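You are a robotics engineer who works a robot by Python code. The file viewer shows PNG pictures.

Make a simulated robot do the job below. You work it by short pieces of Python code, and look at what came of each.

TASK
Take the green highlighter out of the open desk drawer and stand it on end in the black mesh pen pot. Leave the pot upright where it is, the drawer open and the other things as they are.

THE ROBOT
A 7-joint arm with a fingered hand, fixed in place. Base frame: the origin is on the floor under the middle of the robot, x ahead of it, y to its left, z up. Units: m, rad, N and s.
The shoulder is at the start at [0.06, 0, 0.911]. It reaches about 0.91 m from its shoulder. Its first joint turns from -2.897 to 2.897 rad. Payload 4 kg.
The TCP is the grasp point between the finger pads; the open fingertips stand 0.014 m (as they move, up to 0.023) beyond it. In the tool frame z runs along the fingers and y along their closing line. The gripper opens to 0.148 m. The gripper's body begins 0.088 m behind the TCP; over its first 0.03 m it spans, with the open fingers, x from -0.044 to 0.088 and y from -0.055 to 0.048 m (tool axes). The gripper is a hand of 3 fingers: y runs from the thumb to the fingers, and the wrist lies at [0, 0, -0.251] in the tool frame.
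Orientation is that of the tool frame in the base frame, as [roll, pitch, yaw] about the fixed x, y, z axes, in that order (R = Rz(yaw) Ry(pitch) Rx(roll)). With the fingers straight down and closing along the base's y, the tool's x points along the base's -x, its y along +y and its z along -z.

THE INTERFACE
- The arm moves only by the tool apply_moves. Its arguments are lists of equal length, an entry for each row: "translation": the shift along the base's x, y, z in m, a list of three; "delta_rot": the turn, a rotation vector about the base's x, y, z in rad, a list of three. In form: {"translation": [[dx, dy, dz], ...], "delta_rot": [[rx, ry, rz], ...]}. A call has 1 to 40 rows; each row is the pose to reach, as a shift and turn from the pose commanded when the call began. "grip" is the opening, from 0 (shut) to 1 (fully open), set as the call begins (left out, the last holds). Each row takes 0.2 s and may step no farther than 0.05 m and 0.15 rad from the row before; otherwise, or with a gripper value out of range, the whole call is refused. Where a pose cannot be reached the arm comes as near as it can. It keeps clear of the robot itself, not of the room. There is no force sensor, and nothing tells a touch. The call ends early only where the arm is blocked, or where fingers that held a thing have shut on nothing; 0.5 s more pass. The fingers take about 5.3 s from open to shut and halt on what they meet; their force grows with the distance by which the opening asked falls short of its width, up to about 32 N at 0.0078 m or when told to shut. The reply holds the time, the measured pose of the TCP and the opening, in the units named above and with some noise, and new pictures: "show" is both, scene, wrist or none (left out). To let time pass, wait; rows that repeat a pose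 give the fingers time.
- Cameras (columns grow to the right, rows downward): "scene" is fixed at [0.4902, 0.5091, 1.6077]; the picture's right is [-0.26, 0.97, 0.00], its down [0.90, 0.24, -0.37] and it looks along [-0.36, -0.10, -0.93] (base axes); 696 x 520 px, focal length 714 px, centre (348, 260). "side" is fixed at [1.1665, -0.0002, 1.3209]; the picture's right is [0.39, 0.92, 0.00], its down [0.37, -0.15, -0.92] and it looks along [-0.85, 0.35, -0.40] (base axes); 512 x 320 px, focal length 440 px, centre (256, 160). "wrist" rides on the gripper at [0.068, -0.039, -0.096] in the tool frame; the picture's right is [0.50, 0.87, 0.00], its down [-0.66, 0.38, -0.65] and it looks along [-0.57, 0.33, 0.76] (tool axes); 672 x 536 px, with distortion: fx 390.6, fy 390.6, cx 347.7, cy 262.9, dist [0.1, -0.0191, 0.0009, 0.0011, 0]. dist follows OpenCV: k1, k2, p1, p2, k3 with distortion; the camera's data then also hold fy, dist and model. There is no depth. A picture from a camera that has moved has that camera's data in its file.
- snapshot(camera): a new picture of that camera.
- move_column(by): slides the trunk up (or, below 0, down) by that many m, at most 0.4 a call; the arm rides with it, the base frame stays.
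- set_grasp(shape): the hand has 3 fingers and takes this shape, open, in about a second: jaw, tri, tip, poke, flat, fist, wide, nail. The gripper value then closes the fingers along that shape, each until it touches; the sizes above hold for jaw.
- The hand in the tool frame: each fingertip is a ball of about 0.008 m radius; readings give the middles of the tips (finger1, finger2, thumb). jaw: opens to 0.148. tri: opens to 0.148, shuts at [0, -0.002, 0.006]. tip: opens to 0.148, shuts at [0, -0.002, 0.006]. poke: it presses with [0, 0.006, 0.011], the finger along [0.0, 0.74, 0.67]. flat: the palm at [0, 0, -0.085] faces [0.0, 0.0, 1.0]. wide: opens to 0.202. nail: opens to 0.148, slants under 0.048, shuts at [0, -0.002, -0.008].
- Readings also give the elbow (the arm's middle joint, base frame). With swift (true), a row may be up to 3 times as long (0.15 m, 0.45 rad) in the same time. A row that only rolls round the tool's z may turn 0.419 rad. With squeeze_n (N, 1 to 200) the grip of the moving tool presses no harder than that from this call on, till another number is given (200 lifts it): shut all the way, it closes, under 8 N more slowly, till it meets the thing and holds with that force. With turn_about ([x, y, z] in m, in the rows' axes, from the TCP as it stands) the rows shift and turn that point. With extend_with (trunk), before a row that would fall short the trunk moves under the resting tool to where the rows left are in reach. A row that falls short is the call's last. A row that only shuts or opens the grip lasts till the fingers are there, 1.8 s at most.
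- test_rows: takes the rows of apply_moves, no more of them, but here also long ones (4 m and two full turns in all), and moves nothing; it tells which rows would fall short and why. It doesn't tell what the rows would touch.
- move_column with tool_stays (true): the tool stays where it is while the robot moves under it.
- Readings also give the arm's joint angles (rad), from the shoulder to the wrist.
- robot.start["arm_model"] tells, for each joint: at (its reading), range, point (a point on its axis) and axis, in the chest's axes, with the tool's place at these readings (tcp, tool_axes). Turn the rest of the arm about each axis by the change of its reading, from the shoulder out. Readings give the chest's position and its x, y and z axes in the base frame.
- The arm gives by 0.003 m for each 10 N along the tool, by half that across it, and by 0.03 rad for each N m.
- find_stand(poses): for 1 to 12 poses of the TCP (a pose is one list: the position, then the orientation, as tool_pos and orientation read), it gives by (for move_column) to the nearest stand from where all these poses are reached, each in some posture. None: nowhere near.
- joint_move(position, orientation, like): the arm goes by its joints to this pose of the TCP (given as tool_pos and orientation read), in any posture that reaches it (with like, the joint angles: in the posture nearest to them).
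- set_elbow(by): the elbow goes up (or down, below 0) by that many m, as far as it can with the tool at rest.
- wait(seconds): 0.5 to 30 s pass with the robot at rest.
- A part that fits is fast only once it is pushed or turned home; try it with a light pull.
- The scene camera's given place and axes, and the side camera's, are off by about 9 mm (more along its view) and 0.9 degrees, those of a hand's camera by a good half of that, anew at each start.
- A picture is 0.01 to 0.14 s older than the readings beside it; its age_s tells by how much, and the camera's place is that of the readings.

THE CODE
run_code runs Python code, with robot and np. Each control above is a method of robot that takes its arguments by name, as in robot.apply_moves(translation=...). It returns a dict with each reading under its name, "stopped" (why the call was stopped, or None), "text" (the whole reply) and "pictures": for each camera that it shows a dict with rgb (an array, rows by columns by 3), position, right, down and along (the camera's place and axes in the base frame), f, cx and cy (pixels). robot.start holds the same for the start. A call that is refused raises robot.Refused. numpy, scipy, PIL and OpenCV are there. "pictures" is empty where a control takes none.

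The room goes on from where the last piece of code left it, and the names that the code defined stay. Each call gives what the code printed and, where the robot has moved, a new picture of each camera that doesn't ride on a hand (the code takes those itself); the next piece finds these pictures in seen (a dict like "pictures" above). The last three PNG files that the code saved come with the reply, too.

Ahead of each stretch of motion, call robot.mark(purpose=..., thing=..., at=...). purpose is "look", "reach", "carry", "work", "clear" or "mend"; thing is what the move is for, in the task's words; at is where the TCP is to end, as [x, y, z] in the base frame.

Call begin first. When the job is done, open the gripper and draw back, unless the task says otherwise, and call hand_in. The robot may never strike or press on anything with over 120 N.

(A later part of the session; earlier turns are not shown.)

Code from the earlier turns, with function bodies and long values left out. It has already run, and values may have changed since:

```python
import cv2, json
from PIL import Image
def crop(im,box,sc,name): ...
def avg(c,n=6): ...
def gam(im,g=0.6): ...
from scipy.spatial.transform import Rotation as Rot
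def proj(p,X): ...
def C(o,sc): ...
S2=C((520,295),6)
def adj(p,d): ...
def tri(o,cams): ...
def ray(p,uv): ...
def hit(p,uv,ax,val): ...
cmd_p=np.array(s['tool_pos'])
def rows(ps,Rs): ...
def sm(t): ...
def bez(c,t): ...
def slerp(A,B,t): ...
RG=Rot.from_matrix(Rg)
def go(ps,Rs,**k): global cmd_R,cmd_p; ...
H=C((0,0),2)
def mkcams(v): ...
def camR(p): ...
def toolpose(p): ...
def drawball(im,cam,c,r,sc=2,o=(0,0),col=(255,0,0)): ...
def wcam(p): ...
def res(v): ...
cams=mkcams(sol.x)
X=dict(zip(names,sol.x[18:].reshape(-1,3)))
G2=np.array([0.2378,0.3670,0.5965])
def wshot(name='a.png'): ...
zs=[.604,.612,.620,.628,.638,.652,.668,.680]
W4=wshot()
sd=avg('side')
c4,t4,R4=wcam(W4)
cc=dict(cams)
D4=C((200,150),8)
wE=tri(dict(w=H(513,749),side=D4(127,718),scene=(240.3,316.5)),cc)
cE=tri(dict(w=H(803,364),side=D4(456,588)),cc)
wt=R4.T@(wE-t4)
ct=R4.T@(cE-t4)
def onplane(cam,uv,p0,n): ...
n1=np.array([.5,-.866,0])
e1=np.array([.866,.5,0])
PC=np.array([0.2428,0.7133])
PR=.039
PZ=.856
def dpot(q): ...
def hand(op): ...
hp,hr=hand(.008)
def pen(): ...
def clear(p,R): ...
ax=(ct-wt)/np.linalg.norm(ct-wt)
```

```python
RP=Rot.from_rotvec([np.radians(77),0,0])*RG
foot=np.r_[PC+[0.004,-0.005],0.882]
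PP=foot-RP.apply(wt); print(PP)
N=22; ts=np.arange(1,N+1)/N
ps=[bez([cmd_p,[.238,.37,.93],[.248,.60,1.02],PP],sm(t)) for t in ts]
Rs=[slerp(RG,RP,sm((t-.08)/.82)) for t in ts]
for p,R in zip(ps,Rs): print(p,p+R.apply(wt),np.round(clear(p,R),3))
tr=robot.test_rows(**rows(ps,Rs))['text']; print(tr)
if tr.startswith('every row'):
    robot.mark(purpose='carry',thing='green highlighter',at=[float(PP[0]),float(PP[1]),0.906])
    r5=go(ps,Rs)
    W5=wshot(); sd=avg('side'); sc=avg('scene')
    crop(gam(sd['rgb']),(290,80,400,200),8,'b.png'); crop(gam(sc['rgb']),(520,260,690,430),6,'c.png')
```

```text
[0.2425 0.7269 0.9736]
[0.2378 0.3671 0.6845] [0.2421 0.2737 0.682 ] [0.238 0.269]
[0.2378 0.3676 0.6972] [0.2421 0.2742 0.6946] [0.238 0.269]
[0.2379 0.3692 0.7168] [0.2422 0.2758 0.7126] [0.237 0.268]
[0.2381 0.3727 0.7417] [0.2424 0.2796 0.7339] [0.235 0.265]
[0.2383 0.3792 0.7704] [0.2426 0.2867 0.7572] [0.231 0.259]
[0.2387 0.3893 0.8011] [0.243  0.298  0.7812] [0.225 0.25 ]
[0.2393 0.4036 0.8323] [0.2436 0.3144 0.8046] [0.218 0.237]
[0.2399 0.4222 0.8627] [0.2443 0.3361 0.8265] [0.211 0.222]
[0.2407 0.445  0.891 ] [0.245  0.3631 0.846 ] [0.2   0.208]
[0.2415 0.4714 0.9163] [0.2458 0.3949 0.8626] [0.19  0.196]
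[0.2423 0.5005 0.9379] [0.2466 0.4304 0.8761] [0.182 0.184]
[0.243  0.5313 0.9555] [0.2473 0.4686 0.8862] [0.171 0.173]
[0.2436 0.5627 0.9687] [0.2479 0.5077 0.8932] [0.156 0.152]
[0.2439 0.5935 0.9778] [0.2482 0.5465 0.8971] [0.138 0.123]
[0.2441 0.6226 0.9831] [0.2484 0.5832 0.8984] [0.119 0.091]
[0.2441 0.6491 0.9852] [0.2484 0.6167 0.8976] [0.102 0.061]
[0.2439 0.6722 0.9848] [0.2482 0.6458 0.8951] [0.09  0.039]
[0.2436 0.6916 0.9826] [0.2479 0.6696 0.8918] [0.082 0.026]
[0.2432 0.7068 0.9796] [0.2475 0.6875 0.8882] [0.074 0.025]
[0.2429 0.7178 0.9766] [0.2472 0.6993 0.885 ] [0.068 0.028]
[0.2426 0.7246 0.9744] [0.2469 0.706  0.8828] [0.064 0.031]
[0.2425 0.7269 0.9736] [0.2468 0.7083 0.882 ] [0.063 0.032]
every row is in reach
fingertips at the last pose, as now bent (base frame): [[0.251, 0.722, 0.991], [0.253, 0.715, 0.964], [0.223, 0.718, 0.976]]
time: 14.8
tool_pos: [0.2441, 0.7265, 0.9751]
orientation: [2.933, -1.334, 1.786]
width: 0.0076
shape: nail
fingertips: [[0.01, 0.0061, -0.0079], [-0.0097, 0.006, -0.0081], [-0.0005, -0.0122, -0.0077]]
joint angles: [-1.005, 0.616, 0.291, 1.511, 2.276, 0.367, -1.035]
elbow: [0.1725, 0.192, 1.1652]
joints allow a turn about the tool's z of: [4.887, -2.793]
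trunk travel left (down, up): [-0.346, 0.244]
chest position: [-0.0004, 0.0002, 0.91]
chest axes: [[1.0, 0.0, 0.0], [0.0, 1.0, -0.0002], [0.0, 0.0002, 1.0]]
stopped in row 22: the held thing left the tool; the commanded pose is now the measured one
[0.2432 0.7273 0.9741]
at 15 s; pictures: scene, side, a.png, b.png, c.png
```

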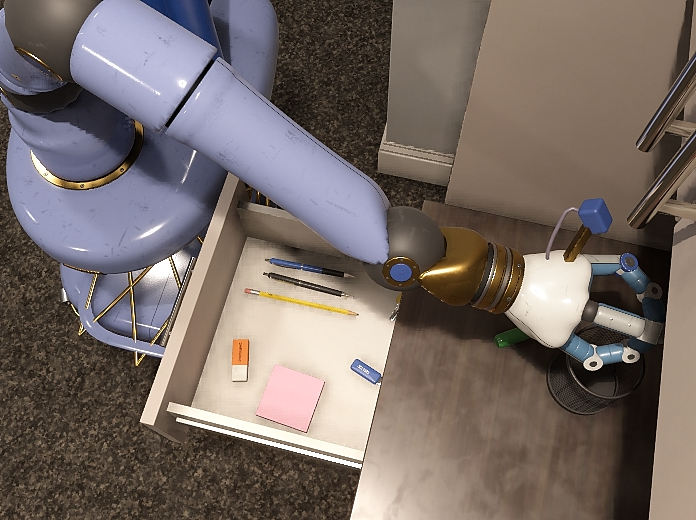

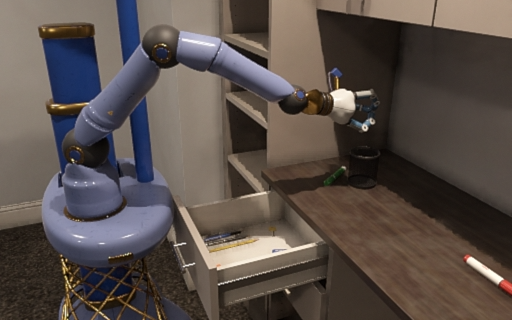

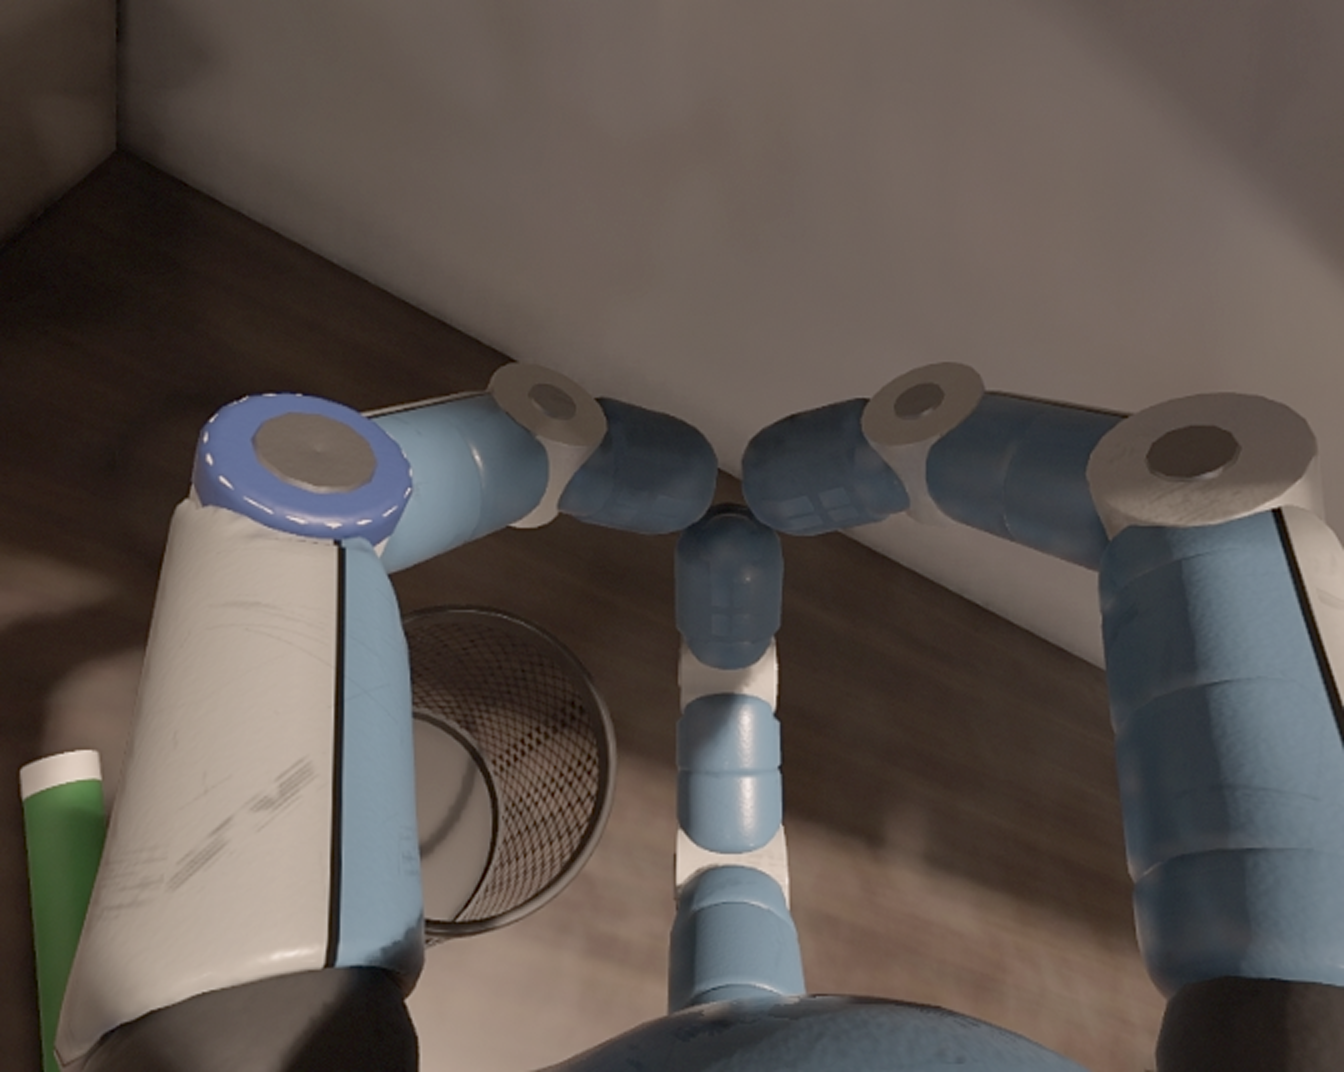

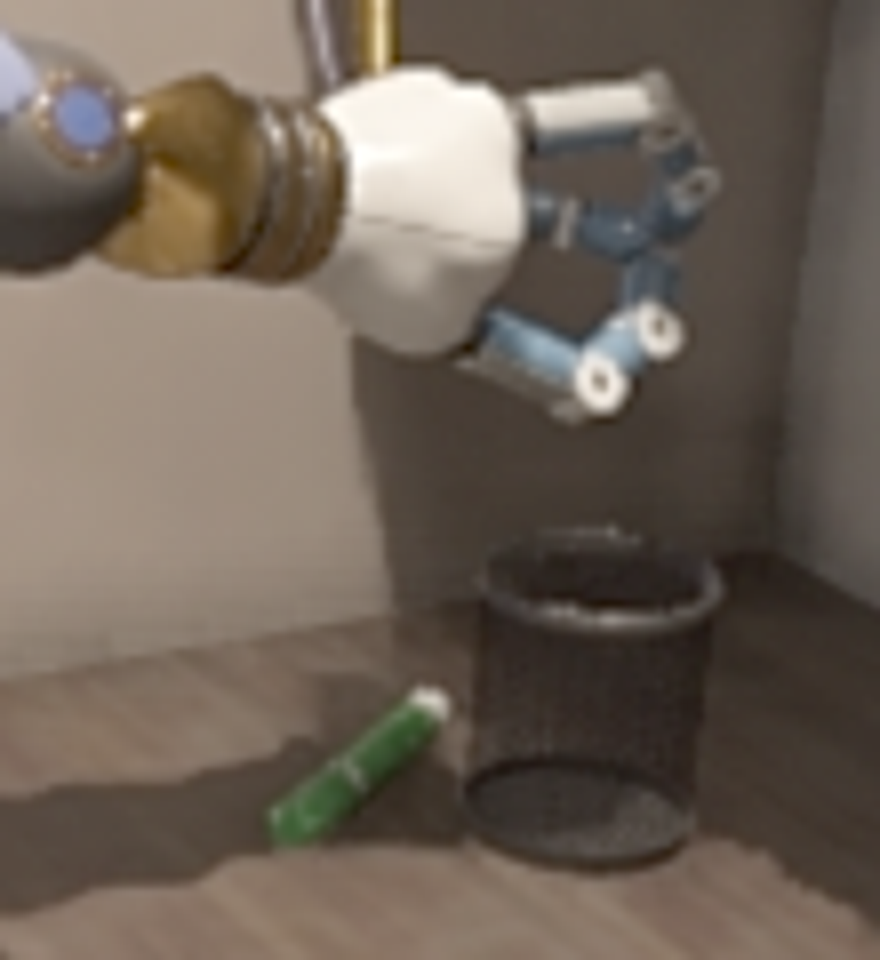

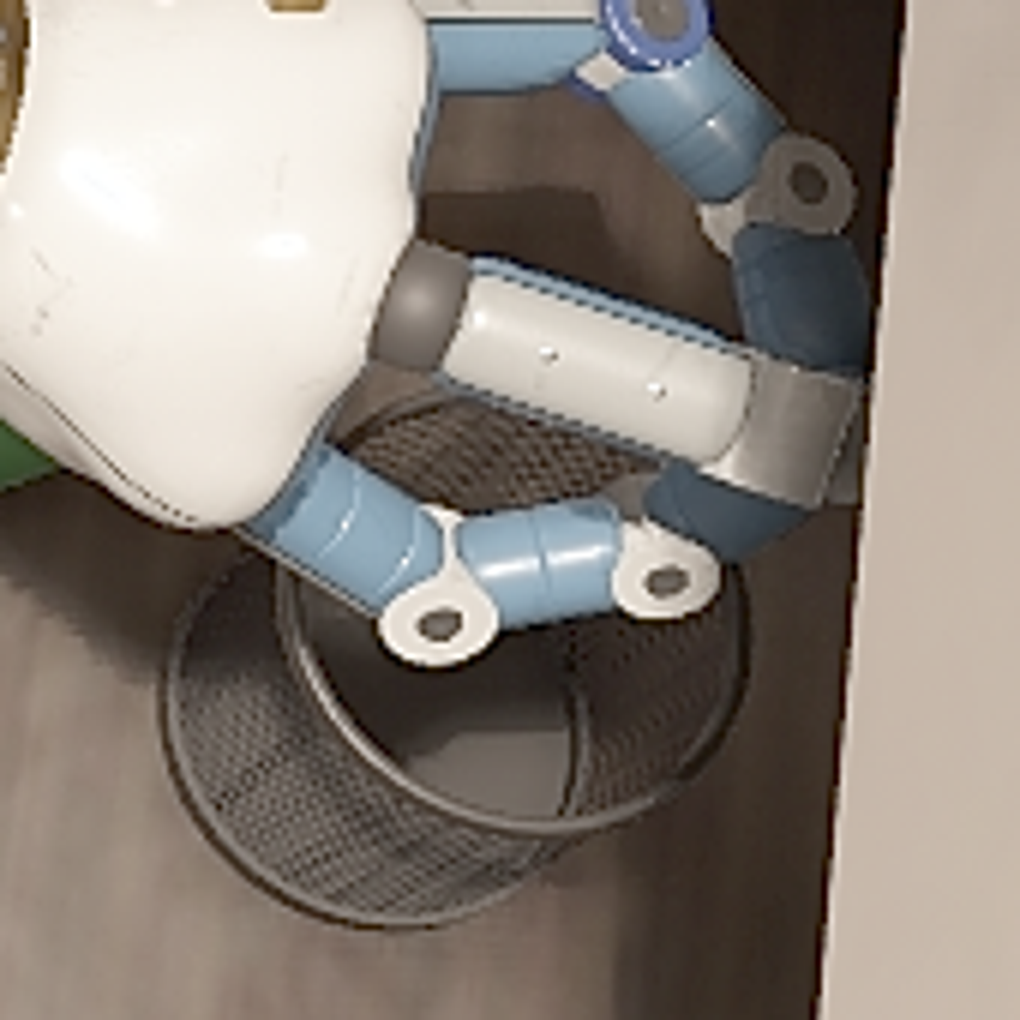

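```python
cmd_p=np.array(r5['tool_pos']); cmd_R=Rot.from_euler('xyz',r5['orientation'])
W5=avg('wrist',3); sd=avg('side'); sc=avg('scene')
c5,t5,R5=wcam(W5); cc=dict(cams); cc['w']=c5
D5=C((290,80),8)
print(tri(dict(scene=(497,341),side=D5(290,828)),cc), tri(dict(w=H(60,760),side=D5(432,700)),cc))
print(hit(cams['scene'],(497,341),2,.766),hit(c5,H(60,760),2,.766))
print(robot.test_rows(translation=[[0,0,0]],delta_rot=[[0,0,0]])['text'])
im=cv2.resize(gam(W5['rgb']),None,fx=2,fy=2,interpolation=cv2.INTER_CUBIC)
th=np.linspace(0,2*np.pi,60); rim=np.c_[PC[0]+PR*np.cos(th),PC[1]+PR*np.sin(th),np.full(60,PZ)]
cv2.polylines(im,[(proj(c5,rim)*2).round().astype(np.int32)],True,(255,0,0),1)
Image.fromarray(im).save('a.png')
crop(gam(sd['rgb']),(290,80,400,200),8,'b.png'); crop(gam(sc['rgb']),(470,280,660,430),5,'c.png')
```

```text
[0.2212 0.6074 0.7687] [0.0733 0.6005 0.8518]
[0.2202 0.6075 0.766 ] [0.1566 0.711  0.766 ]
every row is in reach
fingertips at the last pose, as now bent (base frame): [[0.248, 0.721, 0.986], [0.249, 0.716, 0.969], [0.233, 0.718, 0.977]]
at 15 s; pictures: scene, side, a.png, b.png, c.png
```

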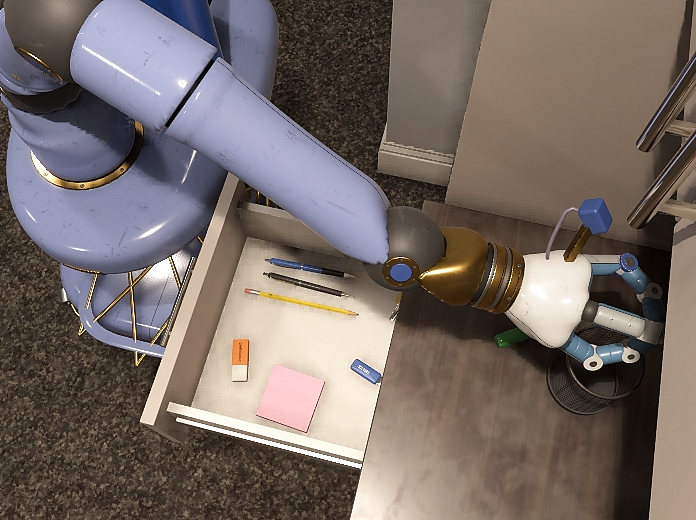

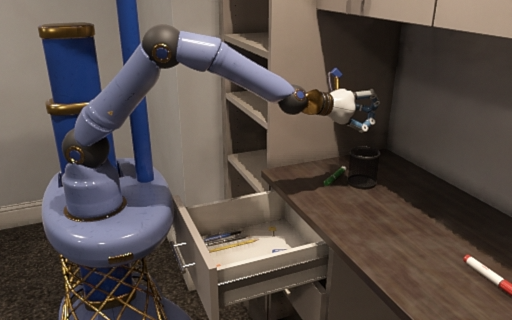

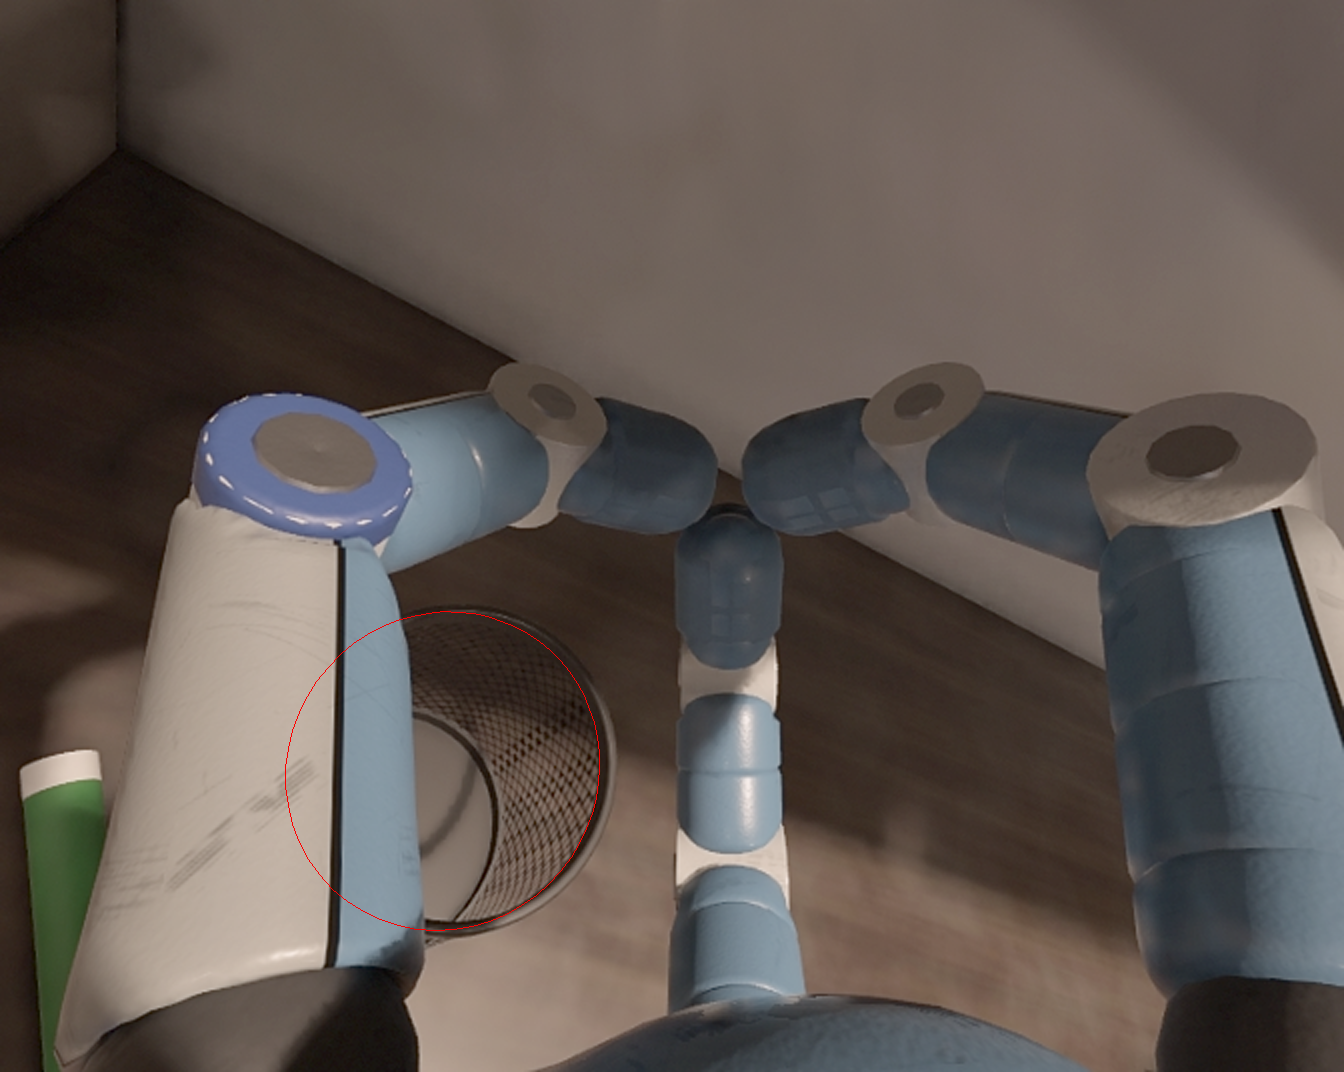

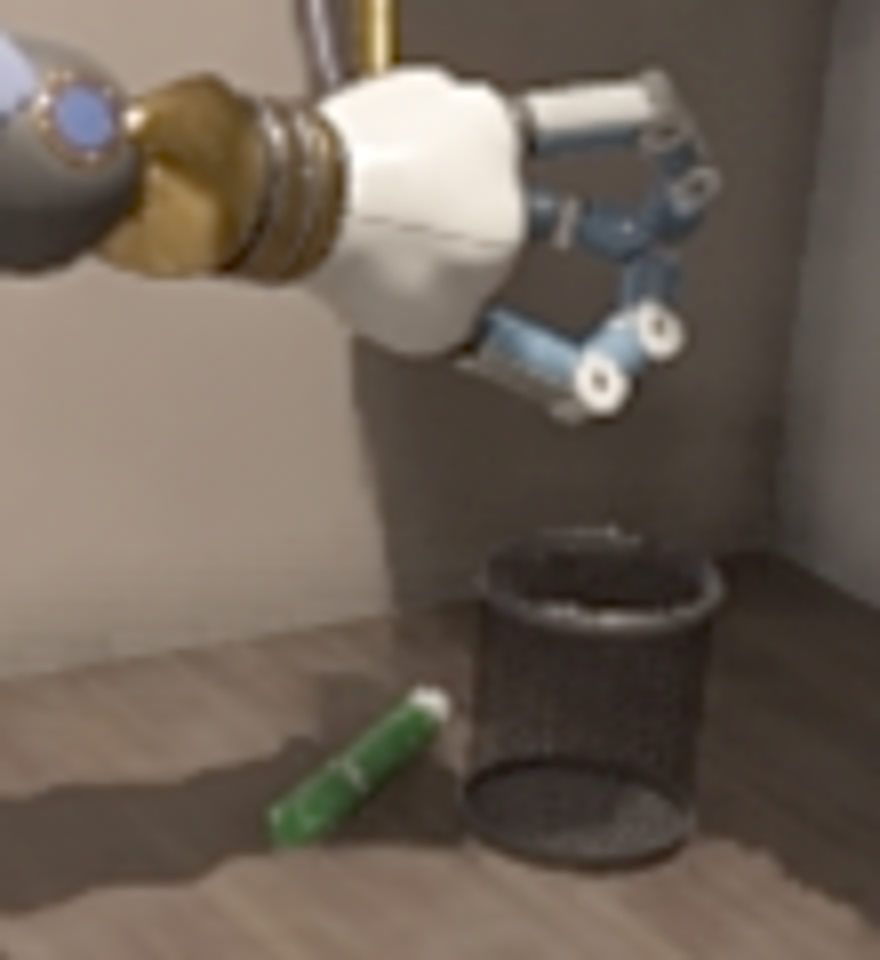

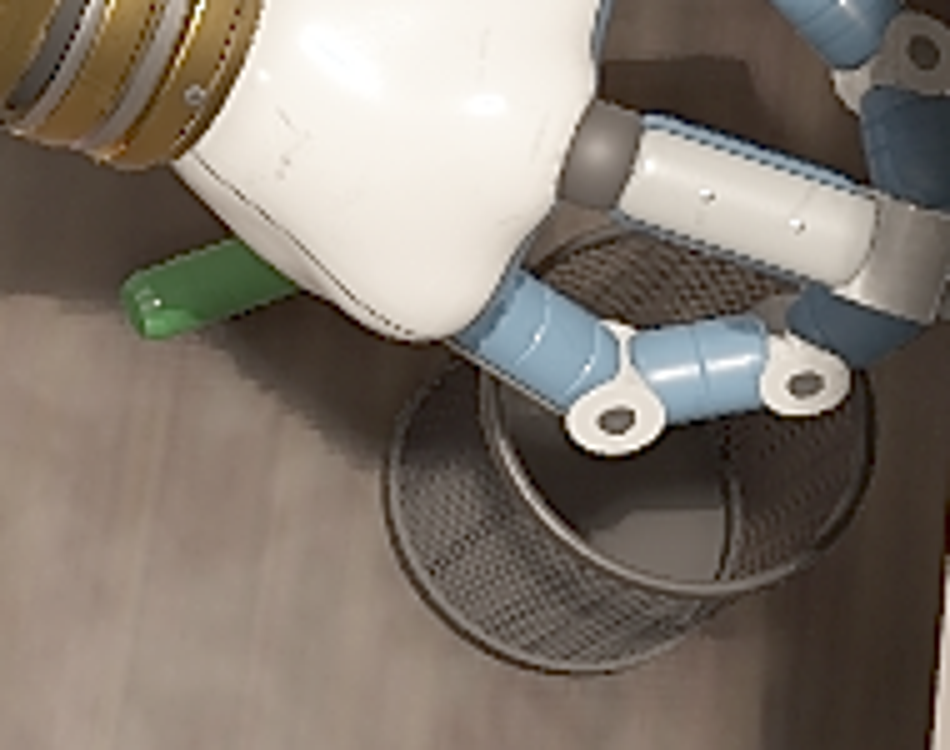

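```python
capE=np.array([0.2205,0.6075,0.7665]); whE=np.array([0.1560,0.7110,0.7665])
u=(whE-capE)/np.linalg.norm(whE-capE)
def pencilR(u,g):
    z=u*np.cos(g)+np.array([0,0,-np.sin(g)]); y=-u*np.sin(g)+np.array([0,0,-np.cos(g)]); return Rot.from_matrix(np.stack([np.cross(y,z),y,z],1))
g=np.radians(45); RB=pencilR(u,g)
pin_t=np.array([0,.0092,.006])
GB=capE+.018*u-RB.apply(pin_t); print(GB)
preB=GB+np.array([0,0,.035])-.012*u
def jaw(r):
    pts=[];rs=[]; f=(r-.02)/.062
    for ang in (30,150,270):
        e=np.array([np.cos(np.radians(ang)),np.sin(np.radians(ang)),0])
        ch=[(e*r+[0,0,.006],.0085),(e*(.034+.045*f)+[0,0,-.013],.011),(e*(.049+.021*f)+[0,0,-.043],.012),(e*.039+[0,0,-.087],.016)]
        for (a,ra),(b,rb) in zip(ch,ch[1:]):
            for t in np.linspace(0,1,8): pts.append(a+(b-a)*t); rs.append(ra+(rb-ra)*t)
    pts+=[np.array([0,0,-.115]),np.array([.076,-.044,-.106])]; rs+=[.055,.02]
    return np.array(pts),np.array(rs)
N=22; ts=np.arange(1,N+1)/N
psB=[bez([cmd_p,[.24,.63,.98],[.225,.59,.90],preB],sm(t)) for t in ts]
RsB=[slerp(cmd_R,RB,sm(t/.95)) for t in ts]
print((RB*cmd_R.inv()).magnitude())
for i,(p,R) in enumerate(zip(psB,RsB)):
    w=max(.028,.148-.028*.2*i); a,b=jaw((w+.016)/2); q=R.apply(a)+p
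    print(p,round((dpot(q)-b).min(),3),round((q[:,2]-b).min()-.758,3))
RQ=pencilR(np.array([0,1.,0]),g)*Rot.from_rotvec([0,0,-np.pi])
def carryR(t): return slerp(RB,pencilR(np.array([0,1.,0]),g),t)*Rot.from_rotvec([0,0,-np.pi*t])
print(robot.test_rows(**rows(psB+[GB,GB+[0,0,.08],GB+[0,0,.17],np.array([.23,.66,.99]),np.array([.243,.703,.99]),np.array([.243,.703,.89])],RsB+[RB,carryR(.15),carryR(.5),carryR(.8),RQ,RQ]))['text'])
```

```text
[0.2098 0.6247 0.7772]
1.492128224835201
[0.244  0.7248 0.9752] 0.04 0.14
[0.2438 0.7198 0.9753] 0.042 0.142
[0.2434 0.7123 0.9752] 0.043 0.143
[0.2428 0.7026 0.9745] 0.043 0.143
[0.242  0.6914 0.9728] 0.043 0.143
[0.2409 0.6793 0.9698] 0.044 0.141
[0.2395 0.667  0.9651] 0.047 0.139
[0.2379 0.655  0.9586] 0.051 0.135
[0.2361 0.6438 0.9503] 0.058 0.129
[0.2341 0.6337 0.9401] 0.065 0.123
[0.2319 0.6251 0.9284] 0.071 0.115
[0.2297 0.6182 0.9154] 0.067 0.107
[0.2275 0.6131 0.9015] 0.055 0.097
[0.2253 0.6097 0.8872] 0.047 0.088
[0.2233 0.6079 0.8729] 0.044 0.078
[0.2215 0.6075 0.8591] 0.044 0.068
[0.2199 0.6082 0.8463] 0.044 0.058
[0.2186 0.6096 0.835 ] 0.041 0.05
[0.2175 0.6113 0.8255] 0.04 0.043
[0.2168 0.6129 0.8184] 0.039 0.037
[0.2163 0.6141 0.8138] 0.039 0.034
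[0.2161 0.6145 0.8122] 0.04 0.033
every row is in reach
fingertips at the last pose, as now bent (base frame): [[0.234, 0.701, 0.9], [0.252, 0.701, 0.9], [0.243, 0.689, 0.888]]
at 15 s; pictures: scene, side
```

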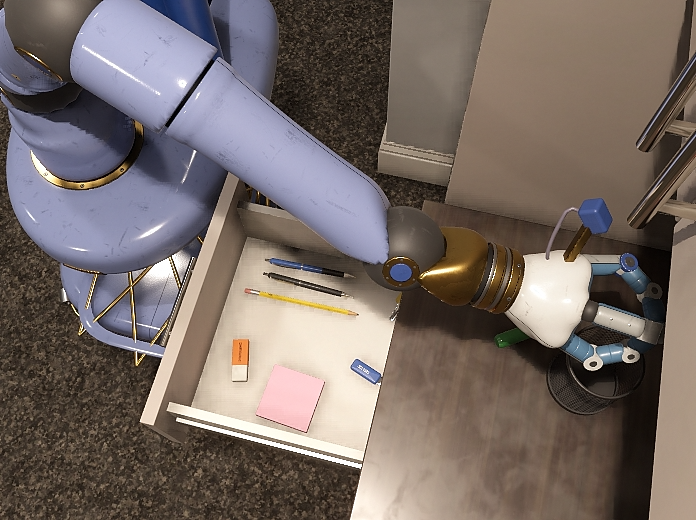

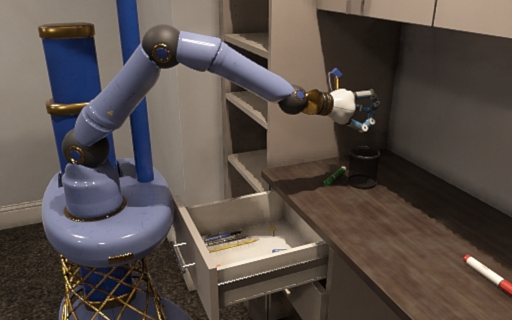

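```python
robot.mark(purpose='mend',thing='green highlighter',at=GB.tolist())
print(robot.set_grasp(shape='jaw')['text'])
r6=go(psB,RsB,grip=0.030/0.148,squeeze_n=200)
W6=wshot(); sd6=avg('side'); sc6=avg('scene')
crop(gam(sd6['rgb']),(270,90,390,200),8,'b.png'); crop(gam(sc6['rgb']),(440,260,660,440),4.5,'c.png')
```

```text
time: 15.8
tool_pos: [0.2441, 0.7266, 0.9748]
orientation: [2.933, -1.336, 1.786]
width: 0.14
shape: jaw
fingertips: [[0.0688, 0.0391, 0.0062], [-0.0676, 0.0376, 0.0078], [0.0002, -0.079, 0.0075]]
joint angles: [-1.007, 0.618, 0.29, 1.51, 2.278, 0.367, -1.037]
elbow: [0.1725, 0.192, 1.1652]
trunk travel left (down, up): [-0.346, 0.244]
chest position: [-0.0004, 0.0002, 0.91]
chest axes: [[1.0, 0.0, 0.0], [0.0, 1.0, -0.0002], [0.0, 0.0002, 1.0]]
time: 20.5
tool_pos: [0.2156, 0.6141, 0.8117]
orientation: [-2.35, -0.004, 0.559]
width: 0.0299
shape: jaw
fingertips: [[0.0201, 0.012, 0.0062], [-0.0198, 0.0113, 0.0064], [-0.0003, -0.0227, 0.0058]]
joint angles: [-0.983, 0.693, 0.136, 1.504, 0.937, 0.75, 1.429]
elbow: [0.1927, 0.2066, 1.1466]
joints allow a turn about the tool's z of: [1.571, -5.76]
trunk travel left (down, up): [-0.346, 0.244]
chest position: [-0.0004, 0.0002, 0.9104]
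chest axes: [[1.0, 0.0, 0.0], [0.0, 1.0, -0.0002], [0.0, 0.0002, 1.0]]
[0.217  0.6149 0.8107]
at 20 s; pictures: scene, side, a.png, b.png, c.png
```

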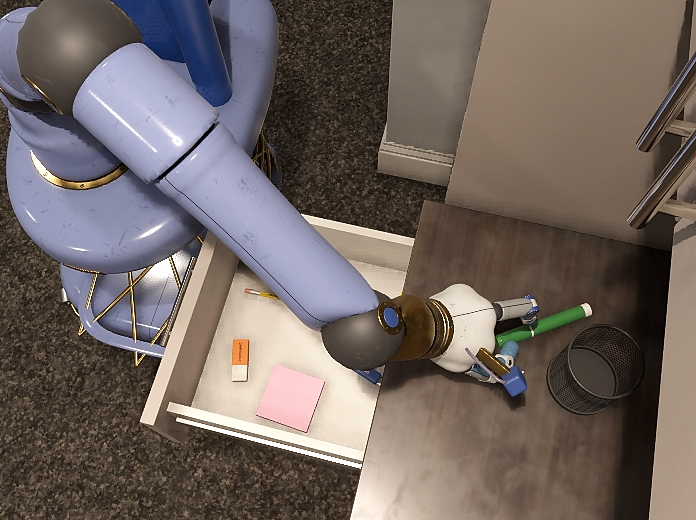

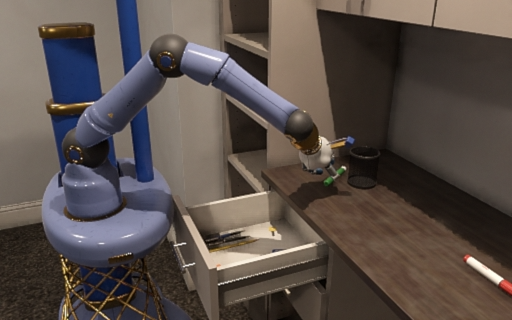

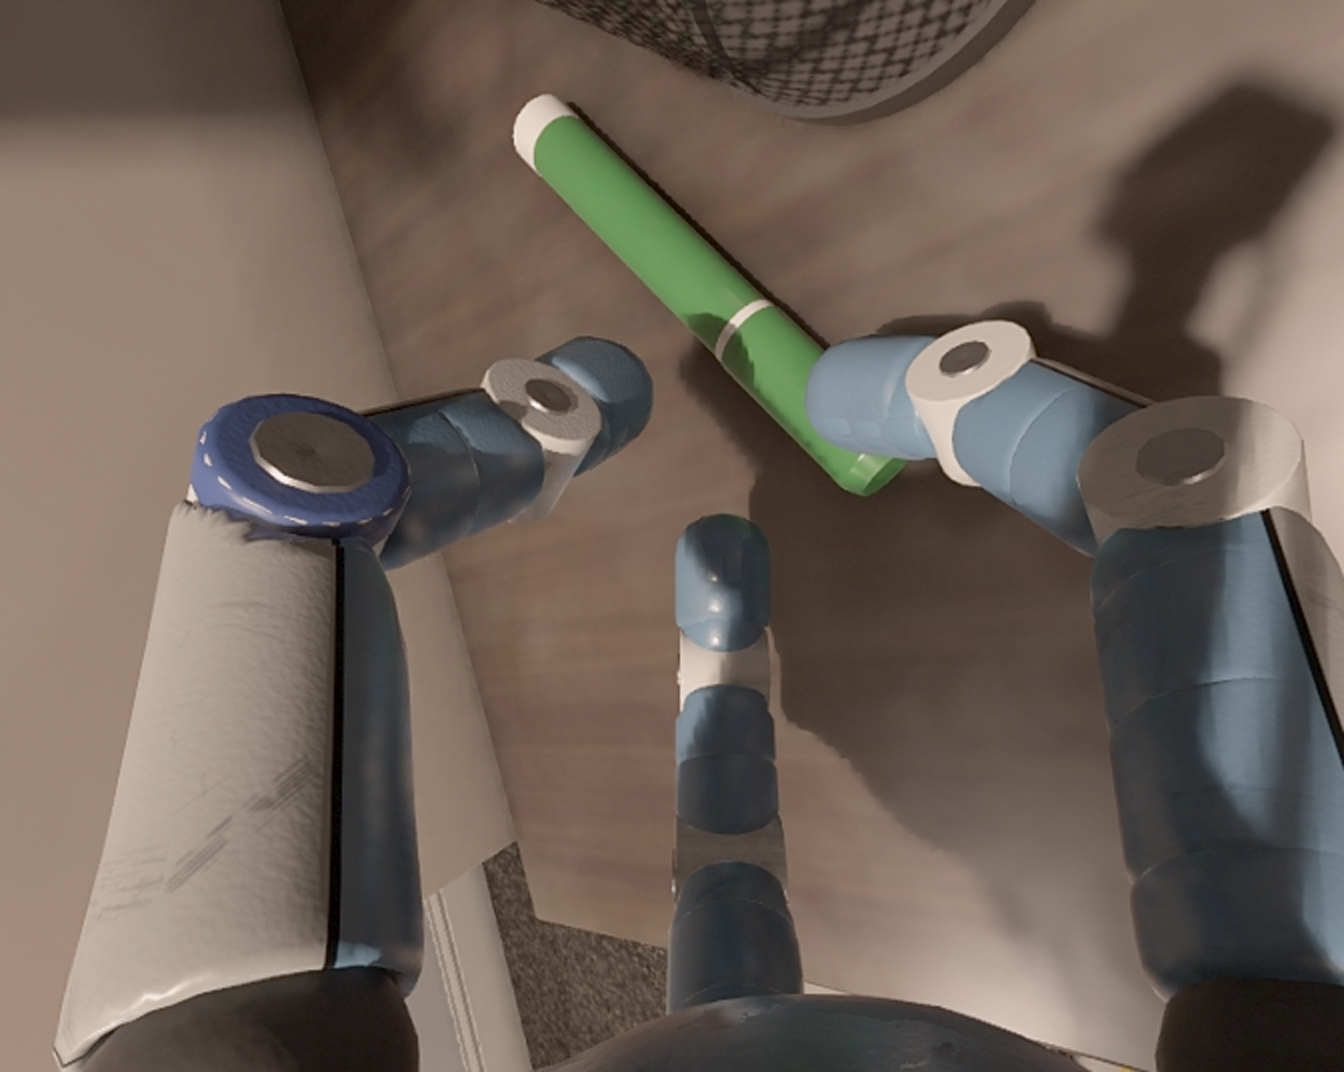

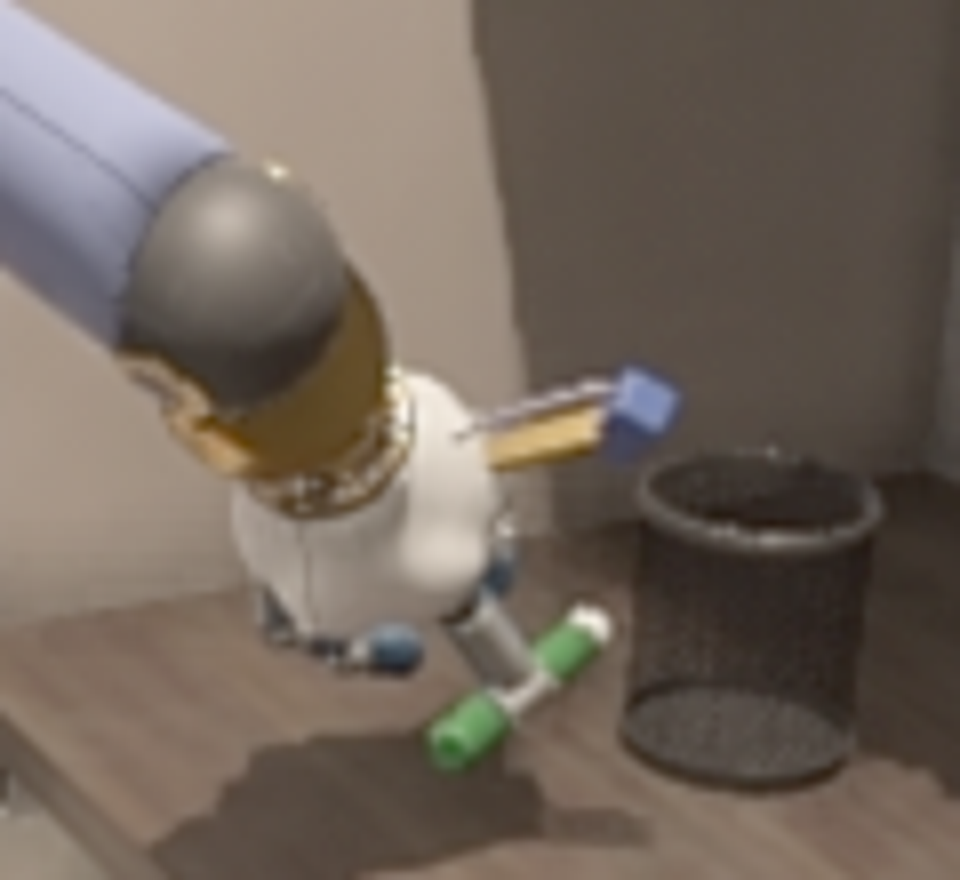

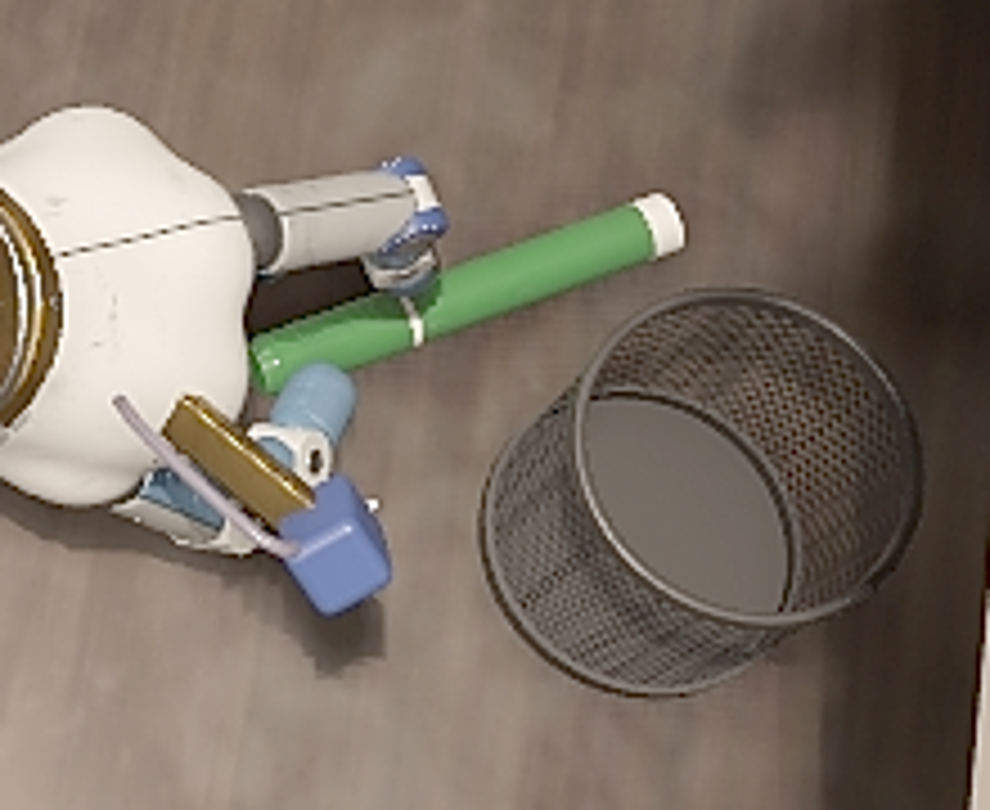

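```python
c6,t6,R6=wcam(W6); cc=dict(cams); cc['w']=c6
S6=C((440,260),4.5); D6=C((270,90),8)
o={'white':dict(w=H(537,118),scene=S6(676,220),side=D6(595,620)),'ring':dict(w=H(746,332),scene=S6(409,318)),'cap':dict(w=H(884,474),scene=S6(256,367),side=D6(448,748)),
 'f1':dict(w=H(860,393),scene=S6(321,397)),'f2':dict(w=H(722,558),side=D6(398,648))}
Y={}
for n in o:
    Y[n]=tri(o[n],cc); print(n,Y[n],R6.T@(Y[n]-t6),[np.round(proj(cc[c],Y[n])[0]-o[n][c],1) for c in o[n]])
print(np.linalg.norm(Y['white']-Y['cap']))
for z in (.764,.766,.768,.77):
    a,b=hit(c6,o['white']['w'],2,z),hit(c6,o['cap']['w'],2,z); print(z,a,b,np.linalg.norm(a-b))
n1=np.array([.5,-.866,0]); e1=np.array([.866,.5,0])
for nm,uv,off in [('dj',H(966,359),.0095),('kn',H(1181,457),.011)]:
    q=R6.T@(onplane(c6,uv,t6+R6@n1*off,R6@n1)-t6); print(nm,q@e1,q[2])
print(proj(c6,np.array(r6['fingertips'])@R6.T+t6)*2)
```

```text
white [0.1556 0.712  0.7677] [-0.0008 -0.0501  0.112 ] [array([-0.6,  0.6]), array([0.9, 1.6]), array([0.2, 1.3])]
ring [0.1964 0.646  0.7621] [-0.0012  0.0084  0.0607] [array([0. , 0.1]), array([0.2, 0.1])]
cap [0.2224 0.6079 0.7661] [0.0006 0.0379 0.0251] [array([-0.4,  0.2]), array([0.1, 1.2]), array([0.2, 0.9])]
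f1 [0.2302 0.6236 0.7835] [0.0157 0.0191 0.0194] [array([0.1, 0.1]), array([ 0.3, -0.1])]
f2 [0.2013 0.6004 0.7971] [-0.0211  0.0123  0.0067] [array([-0.1,  0.1]), array([1. , 0.9])]
0.12371452696809343
0.764 [0.1525 0.7146 0.764 ] [0.2216 0.6079 0.764 ] 0.1271472685320752
0.766 [0.1544 0.7132 0.766 ] [0.2226 0.608  0.766 ] 0.1254499956484734
0.768 [0.1563 0.7119 0.768 ] [0.2235 0.608  0.768 ] 0.12375272276487148
0.77 [0.1581 0.7105 0.77  ] [0.2245 0.6081 0.77  ] 0.12205544988126968
dj 0.03931403559188991 -0.011756316236160361
kn 0.05082824478854476 -0.042821459370652945
[[855.179  396.8214]
 [720.8382 553.0686]
 [602.7498 400.2825]]
at 20 s; pictures: none, as the robot has not moved
```

```python
capE=np.array([0.2228,0.608,0.767])+(cmd_p-t6)*[1,1,0]
GB=capE+.019*u-RB.apply(pin_t); GB[2]=0.7785; print(GB)
robot.mark(purpose='mend',thing='green highlighter',at=GB.tolist())
fr=[.2,.52,.8,.94,1]
ps=[np.r_[(cmd_p+(GB-cmd_p)*min(1,f*1.3))[:2],cmd_p[2]+(GB[2]-cmd_p[2])*f] for f in fr]
r7=go(ps,[RB]*len(ps))
W7=wshot(); c7,t7,R7=wcam(W7)
sc7=avg('scene'); crop(gam(sc7['rgb']),(440,260,660,440),4.5,'c.png')
```

```text
[0.2107 0.6257 0.7785]
time: 21.9
tool_pos: [0.2105, 0.6251, 0.7818]
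orientation: [-2.349, -0.005, 0.561]
width: 0.0307
shape: jaw
fingertips: [[0.0199, 0.0097, 0.005], [-0.0202, 0.0091, 0.0046], [-0.0003, -0.0227, 0.0058]]
joint angles: [-0.99, 0.763, 0.159, 1.487, 0.962, 0.696, 1.386]
elbow: [0.1965, 0.2183, 1.1279]
joints allow a turn about the tool's z of: [1.745, -5.76]
trunk travel left (down, up): [-0.346, 0.244]
chest position: [-0.0004, -0.0001, 0.9104]
chest axes: [[1.0, 0.0, 0.0001], [0.0, 1.0, 0.0001], [-0.0001, -0.0001, 1.0]]
[0.2106 0.6263 0.781 ]
at 22 s; pictures: scene, side, a.png, c.png
```

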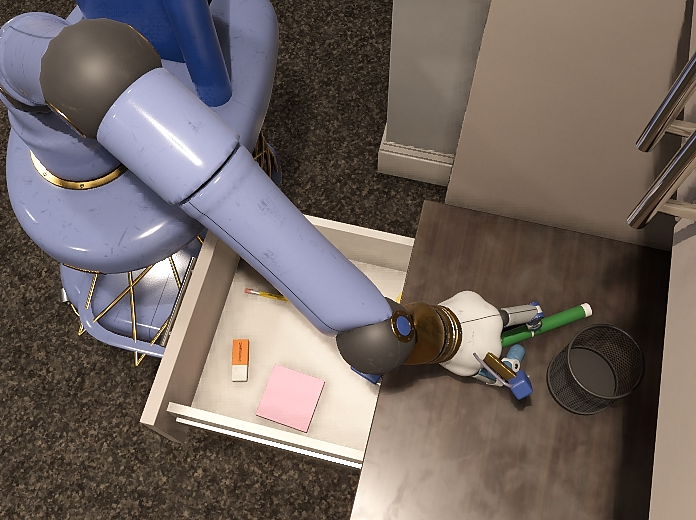

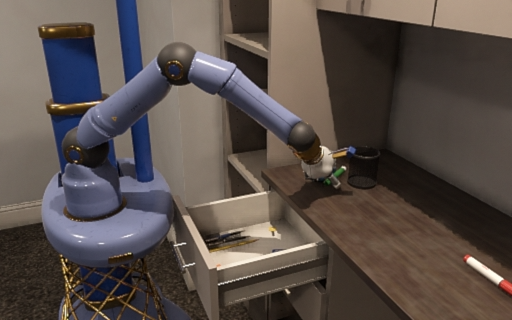

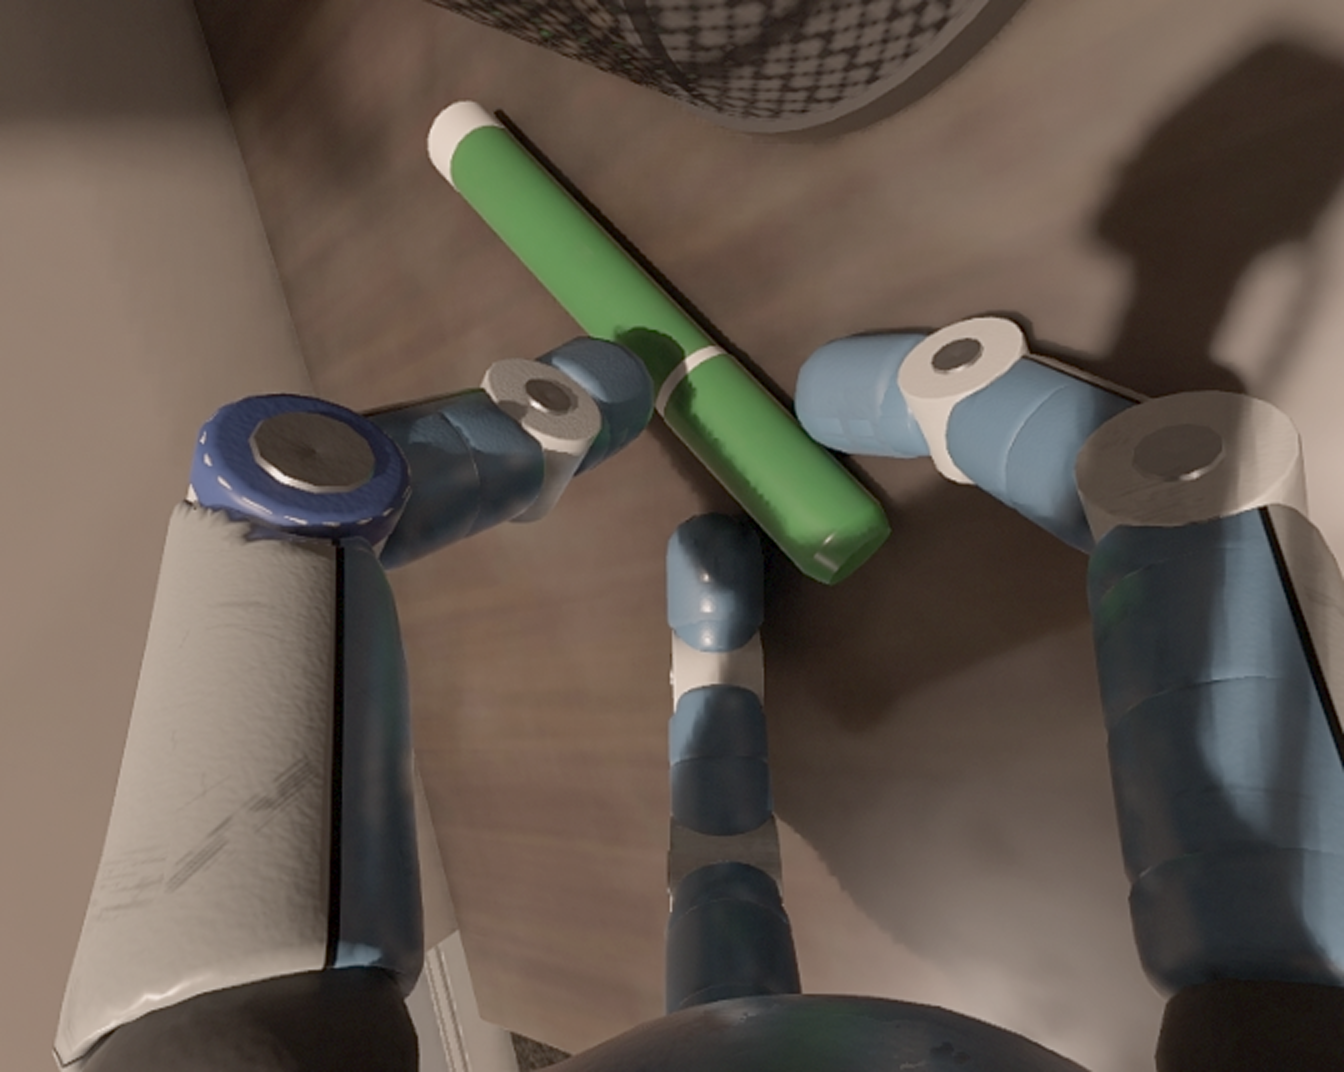

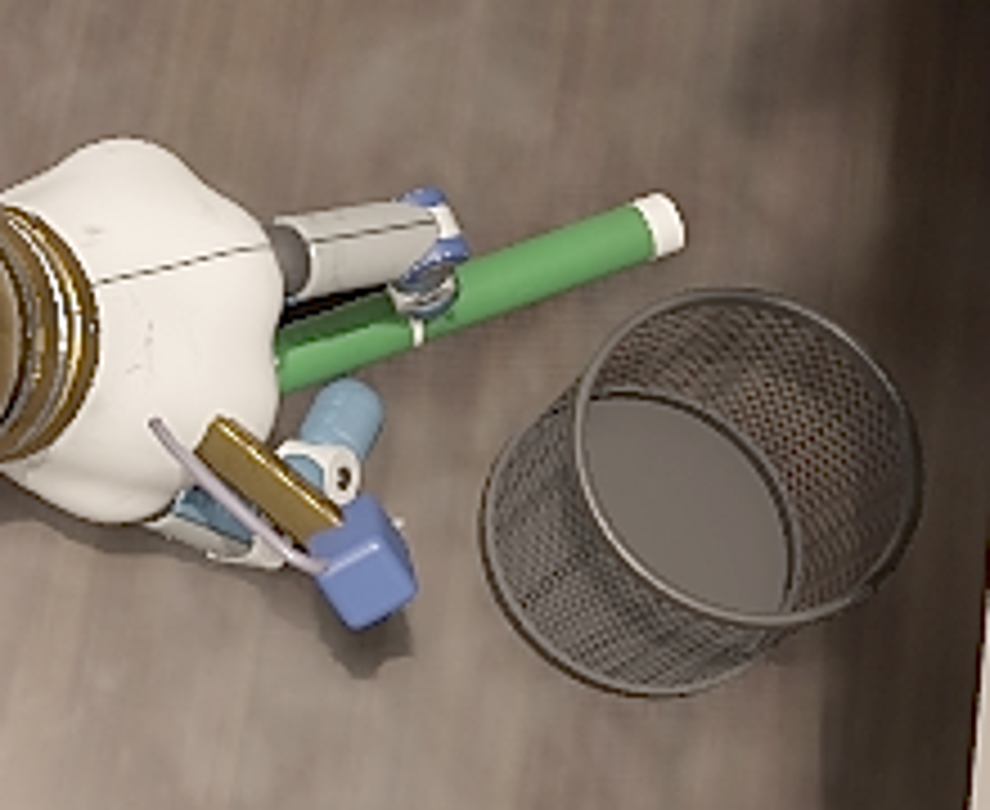

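```python
GB2=GB+[0,0,.0013]
r8=go([GB2]*4,[RB]*4,grip=0.013/0.148,squeeze_n=3)
W8=wshot(); c8,t8,R8=wcam(W8)
```

```text
time: 22.8
tool_pos: [0.2103, 0.6261, 0.7803]
orientation: [-2.353, -0.004, 0.561]
width: 0.0185
shape: jaw
fingertips: [[0.0143, 0.0064, 0.0059], [-0.0147, 0.0067, 0.0053], [0.0001, -0.0147, 0.0048]]
joint angles: [-0.99, 0.766, 0.159, 1.485, 0.962, 0.696, 1.386]
elbow: [0.1984, 0.2205, 1.1299]
joints allow a turn about the tool's z of: [1.745, -5.76]
trunk travel left (down, up): [-0.346, 0.244]
chest position: [-0.0004, 0.0002, 0.9103]
chest axes: [[1.0, 0.0, 0.0], [0.0, 1.0, -0.0002], [0.0, 0.0002, 1.0]]
[0.2106 0.6282 0.7794]
at 23 s; pictures: scene, side, a.png
```

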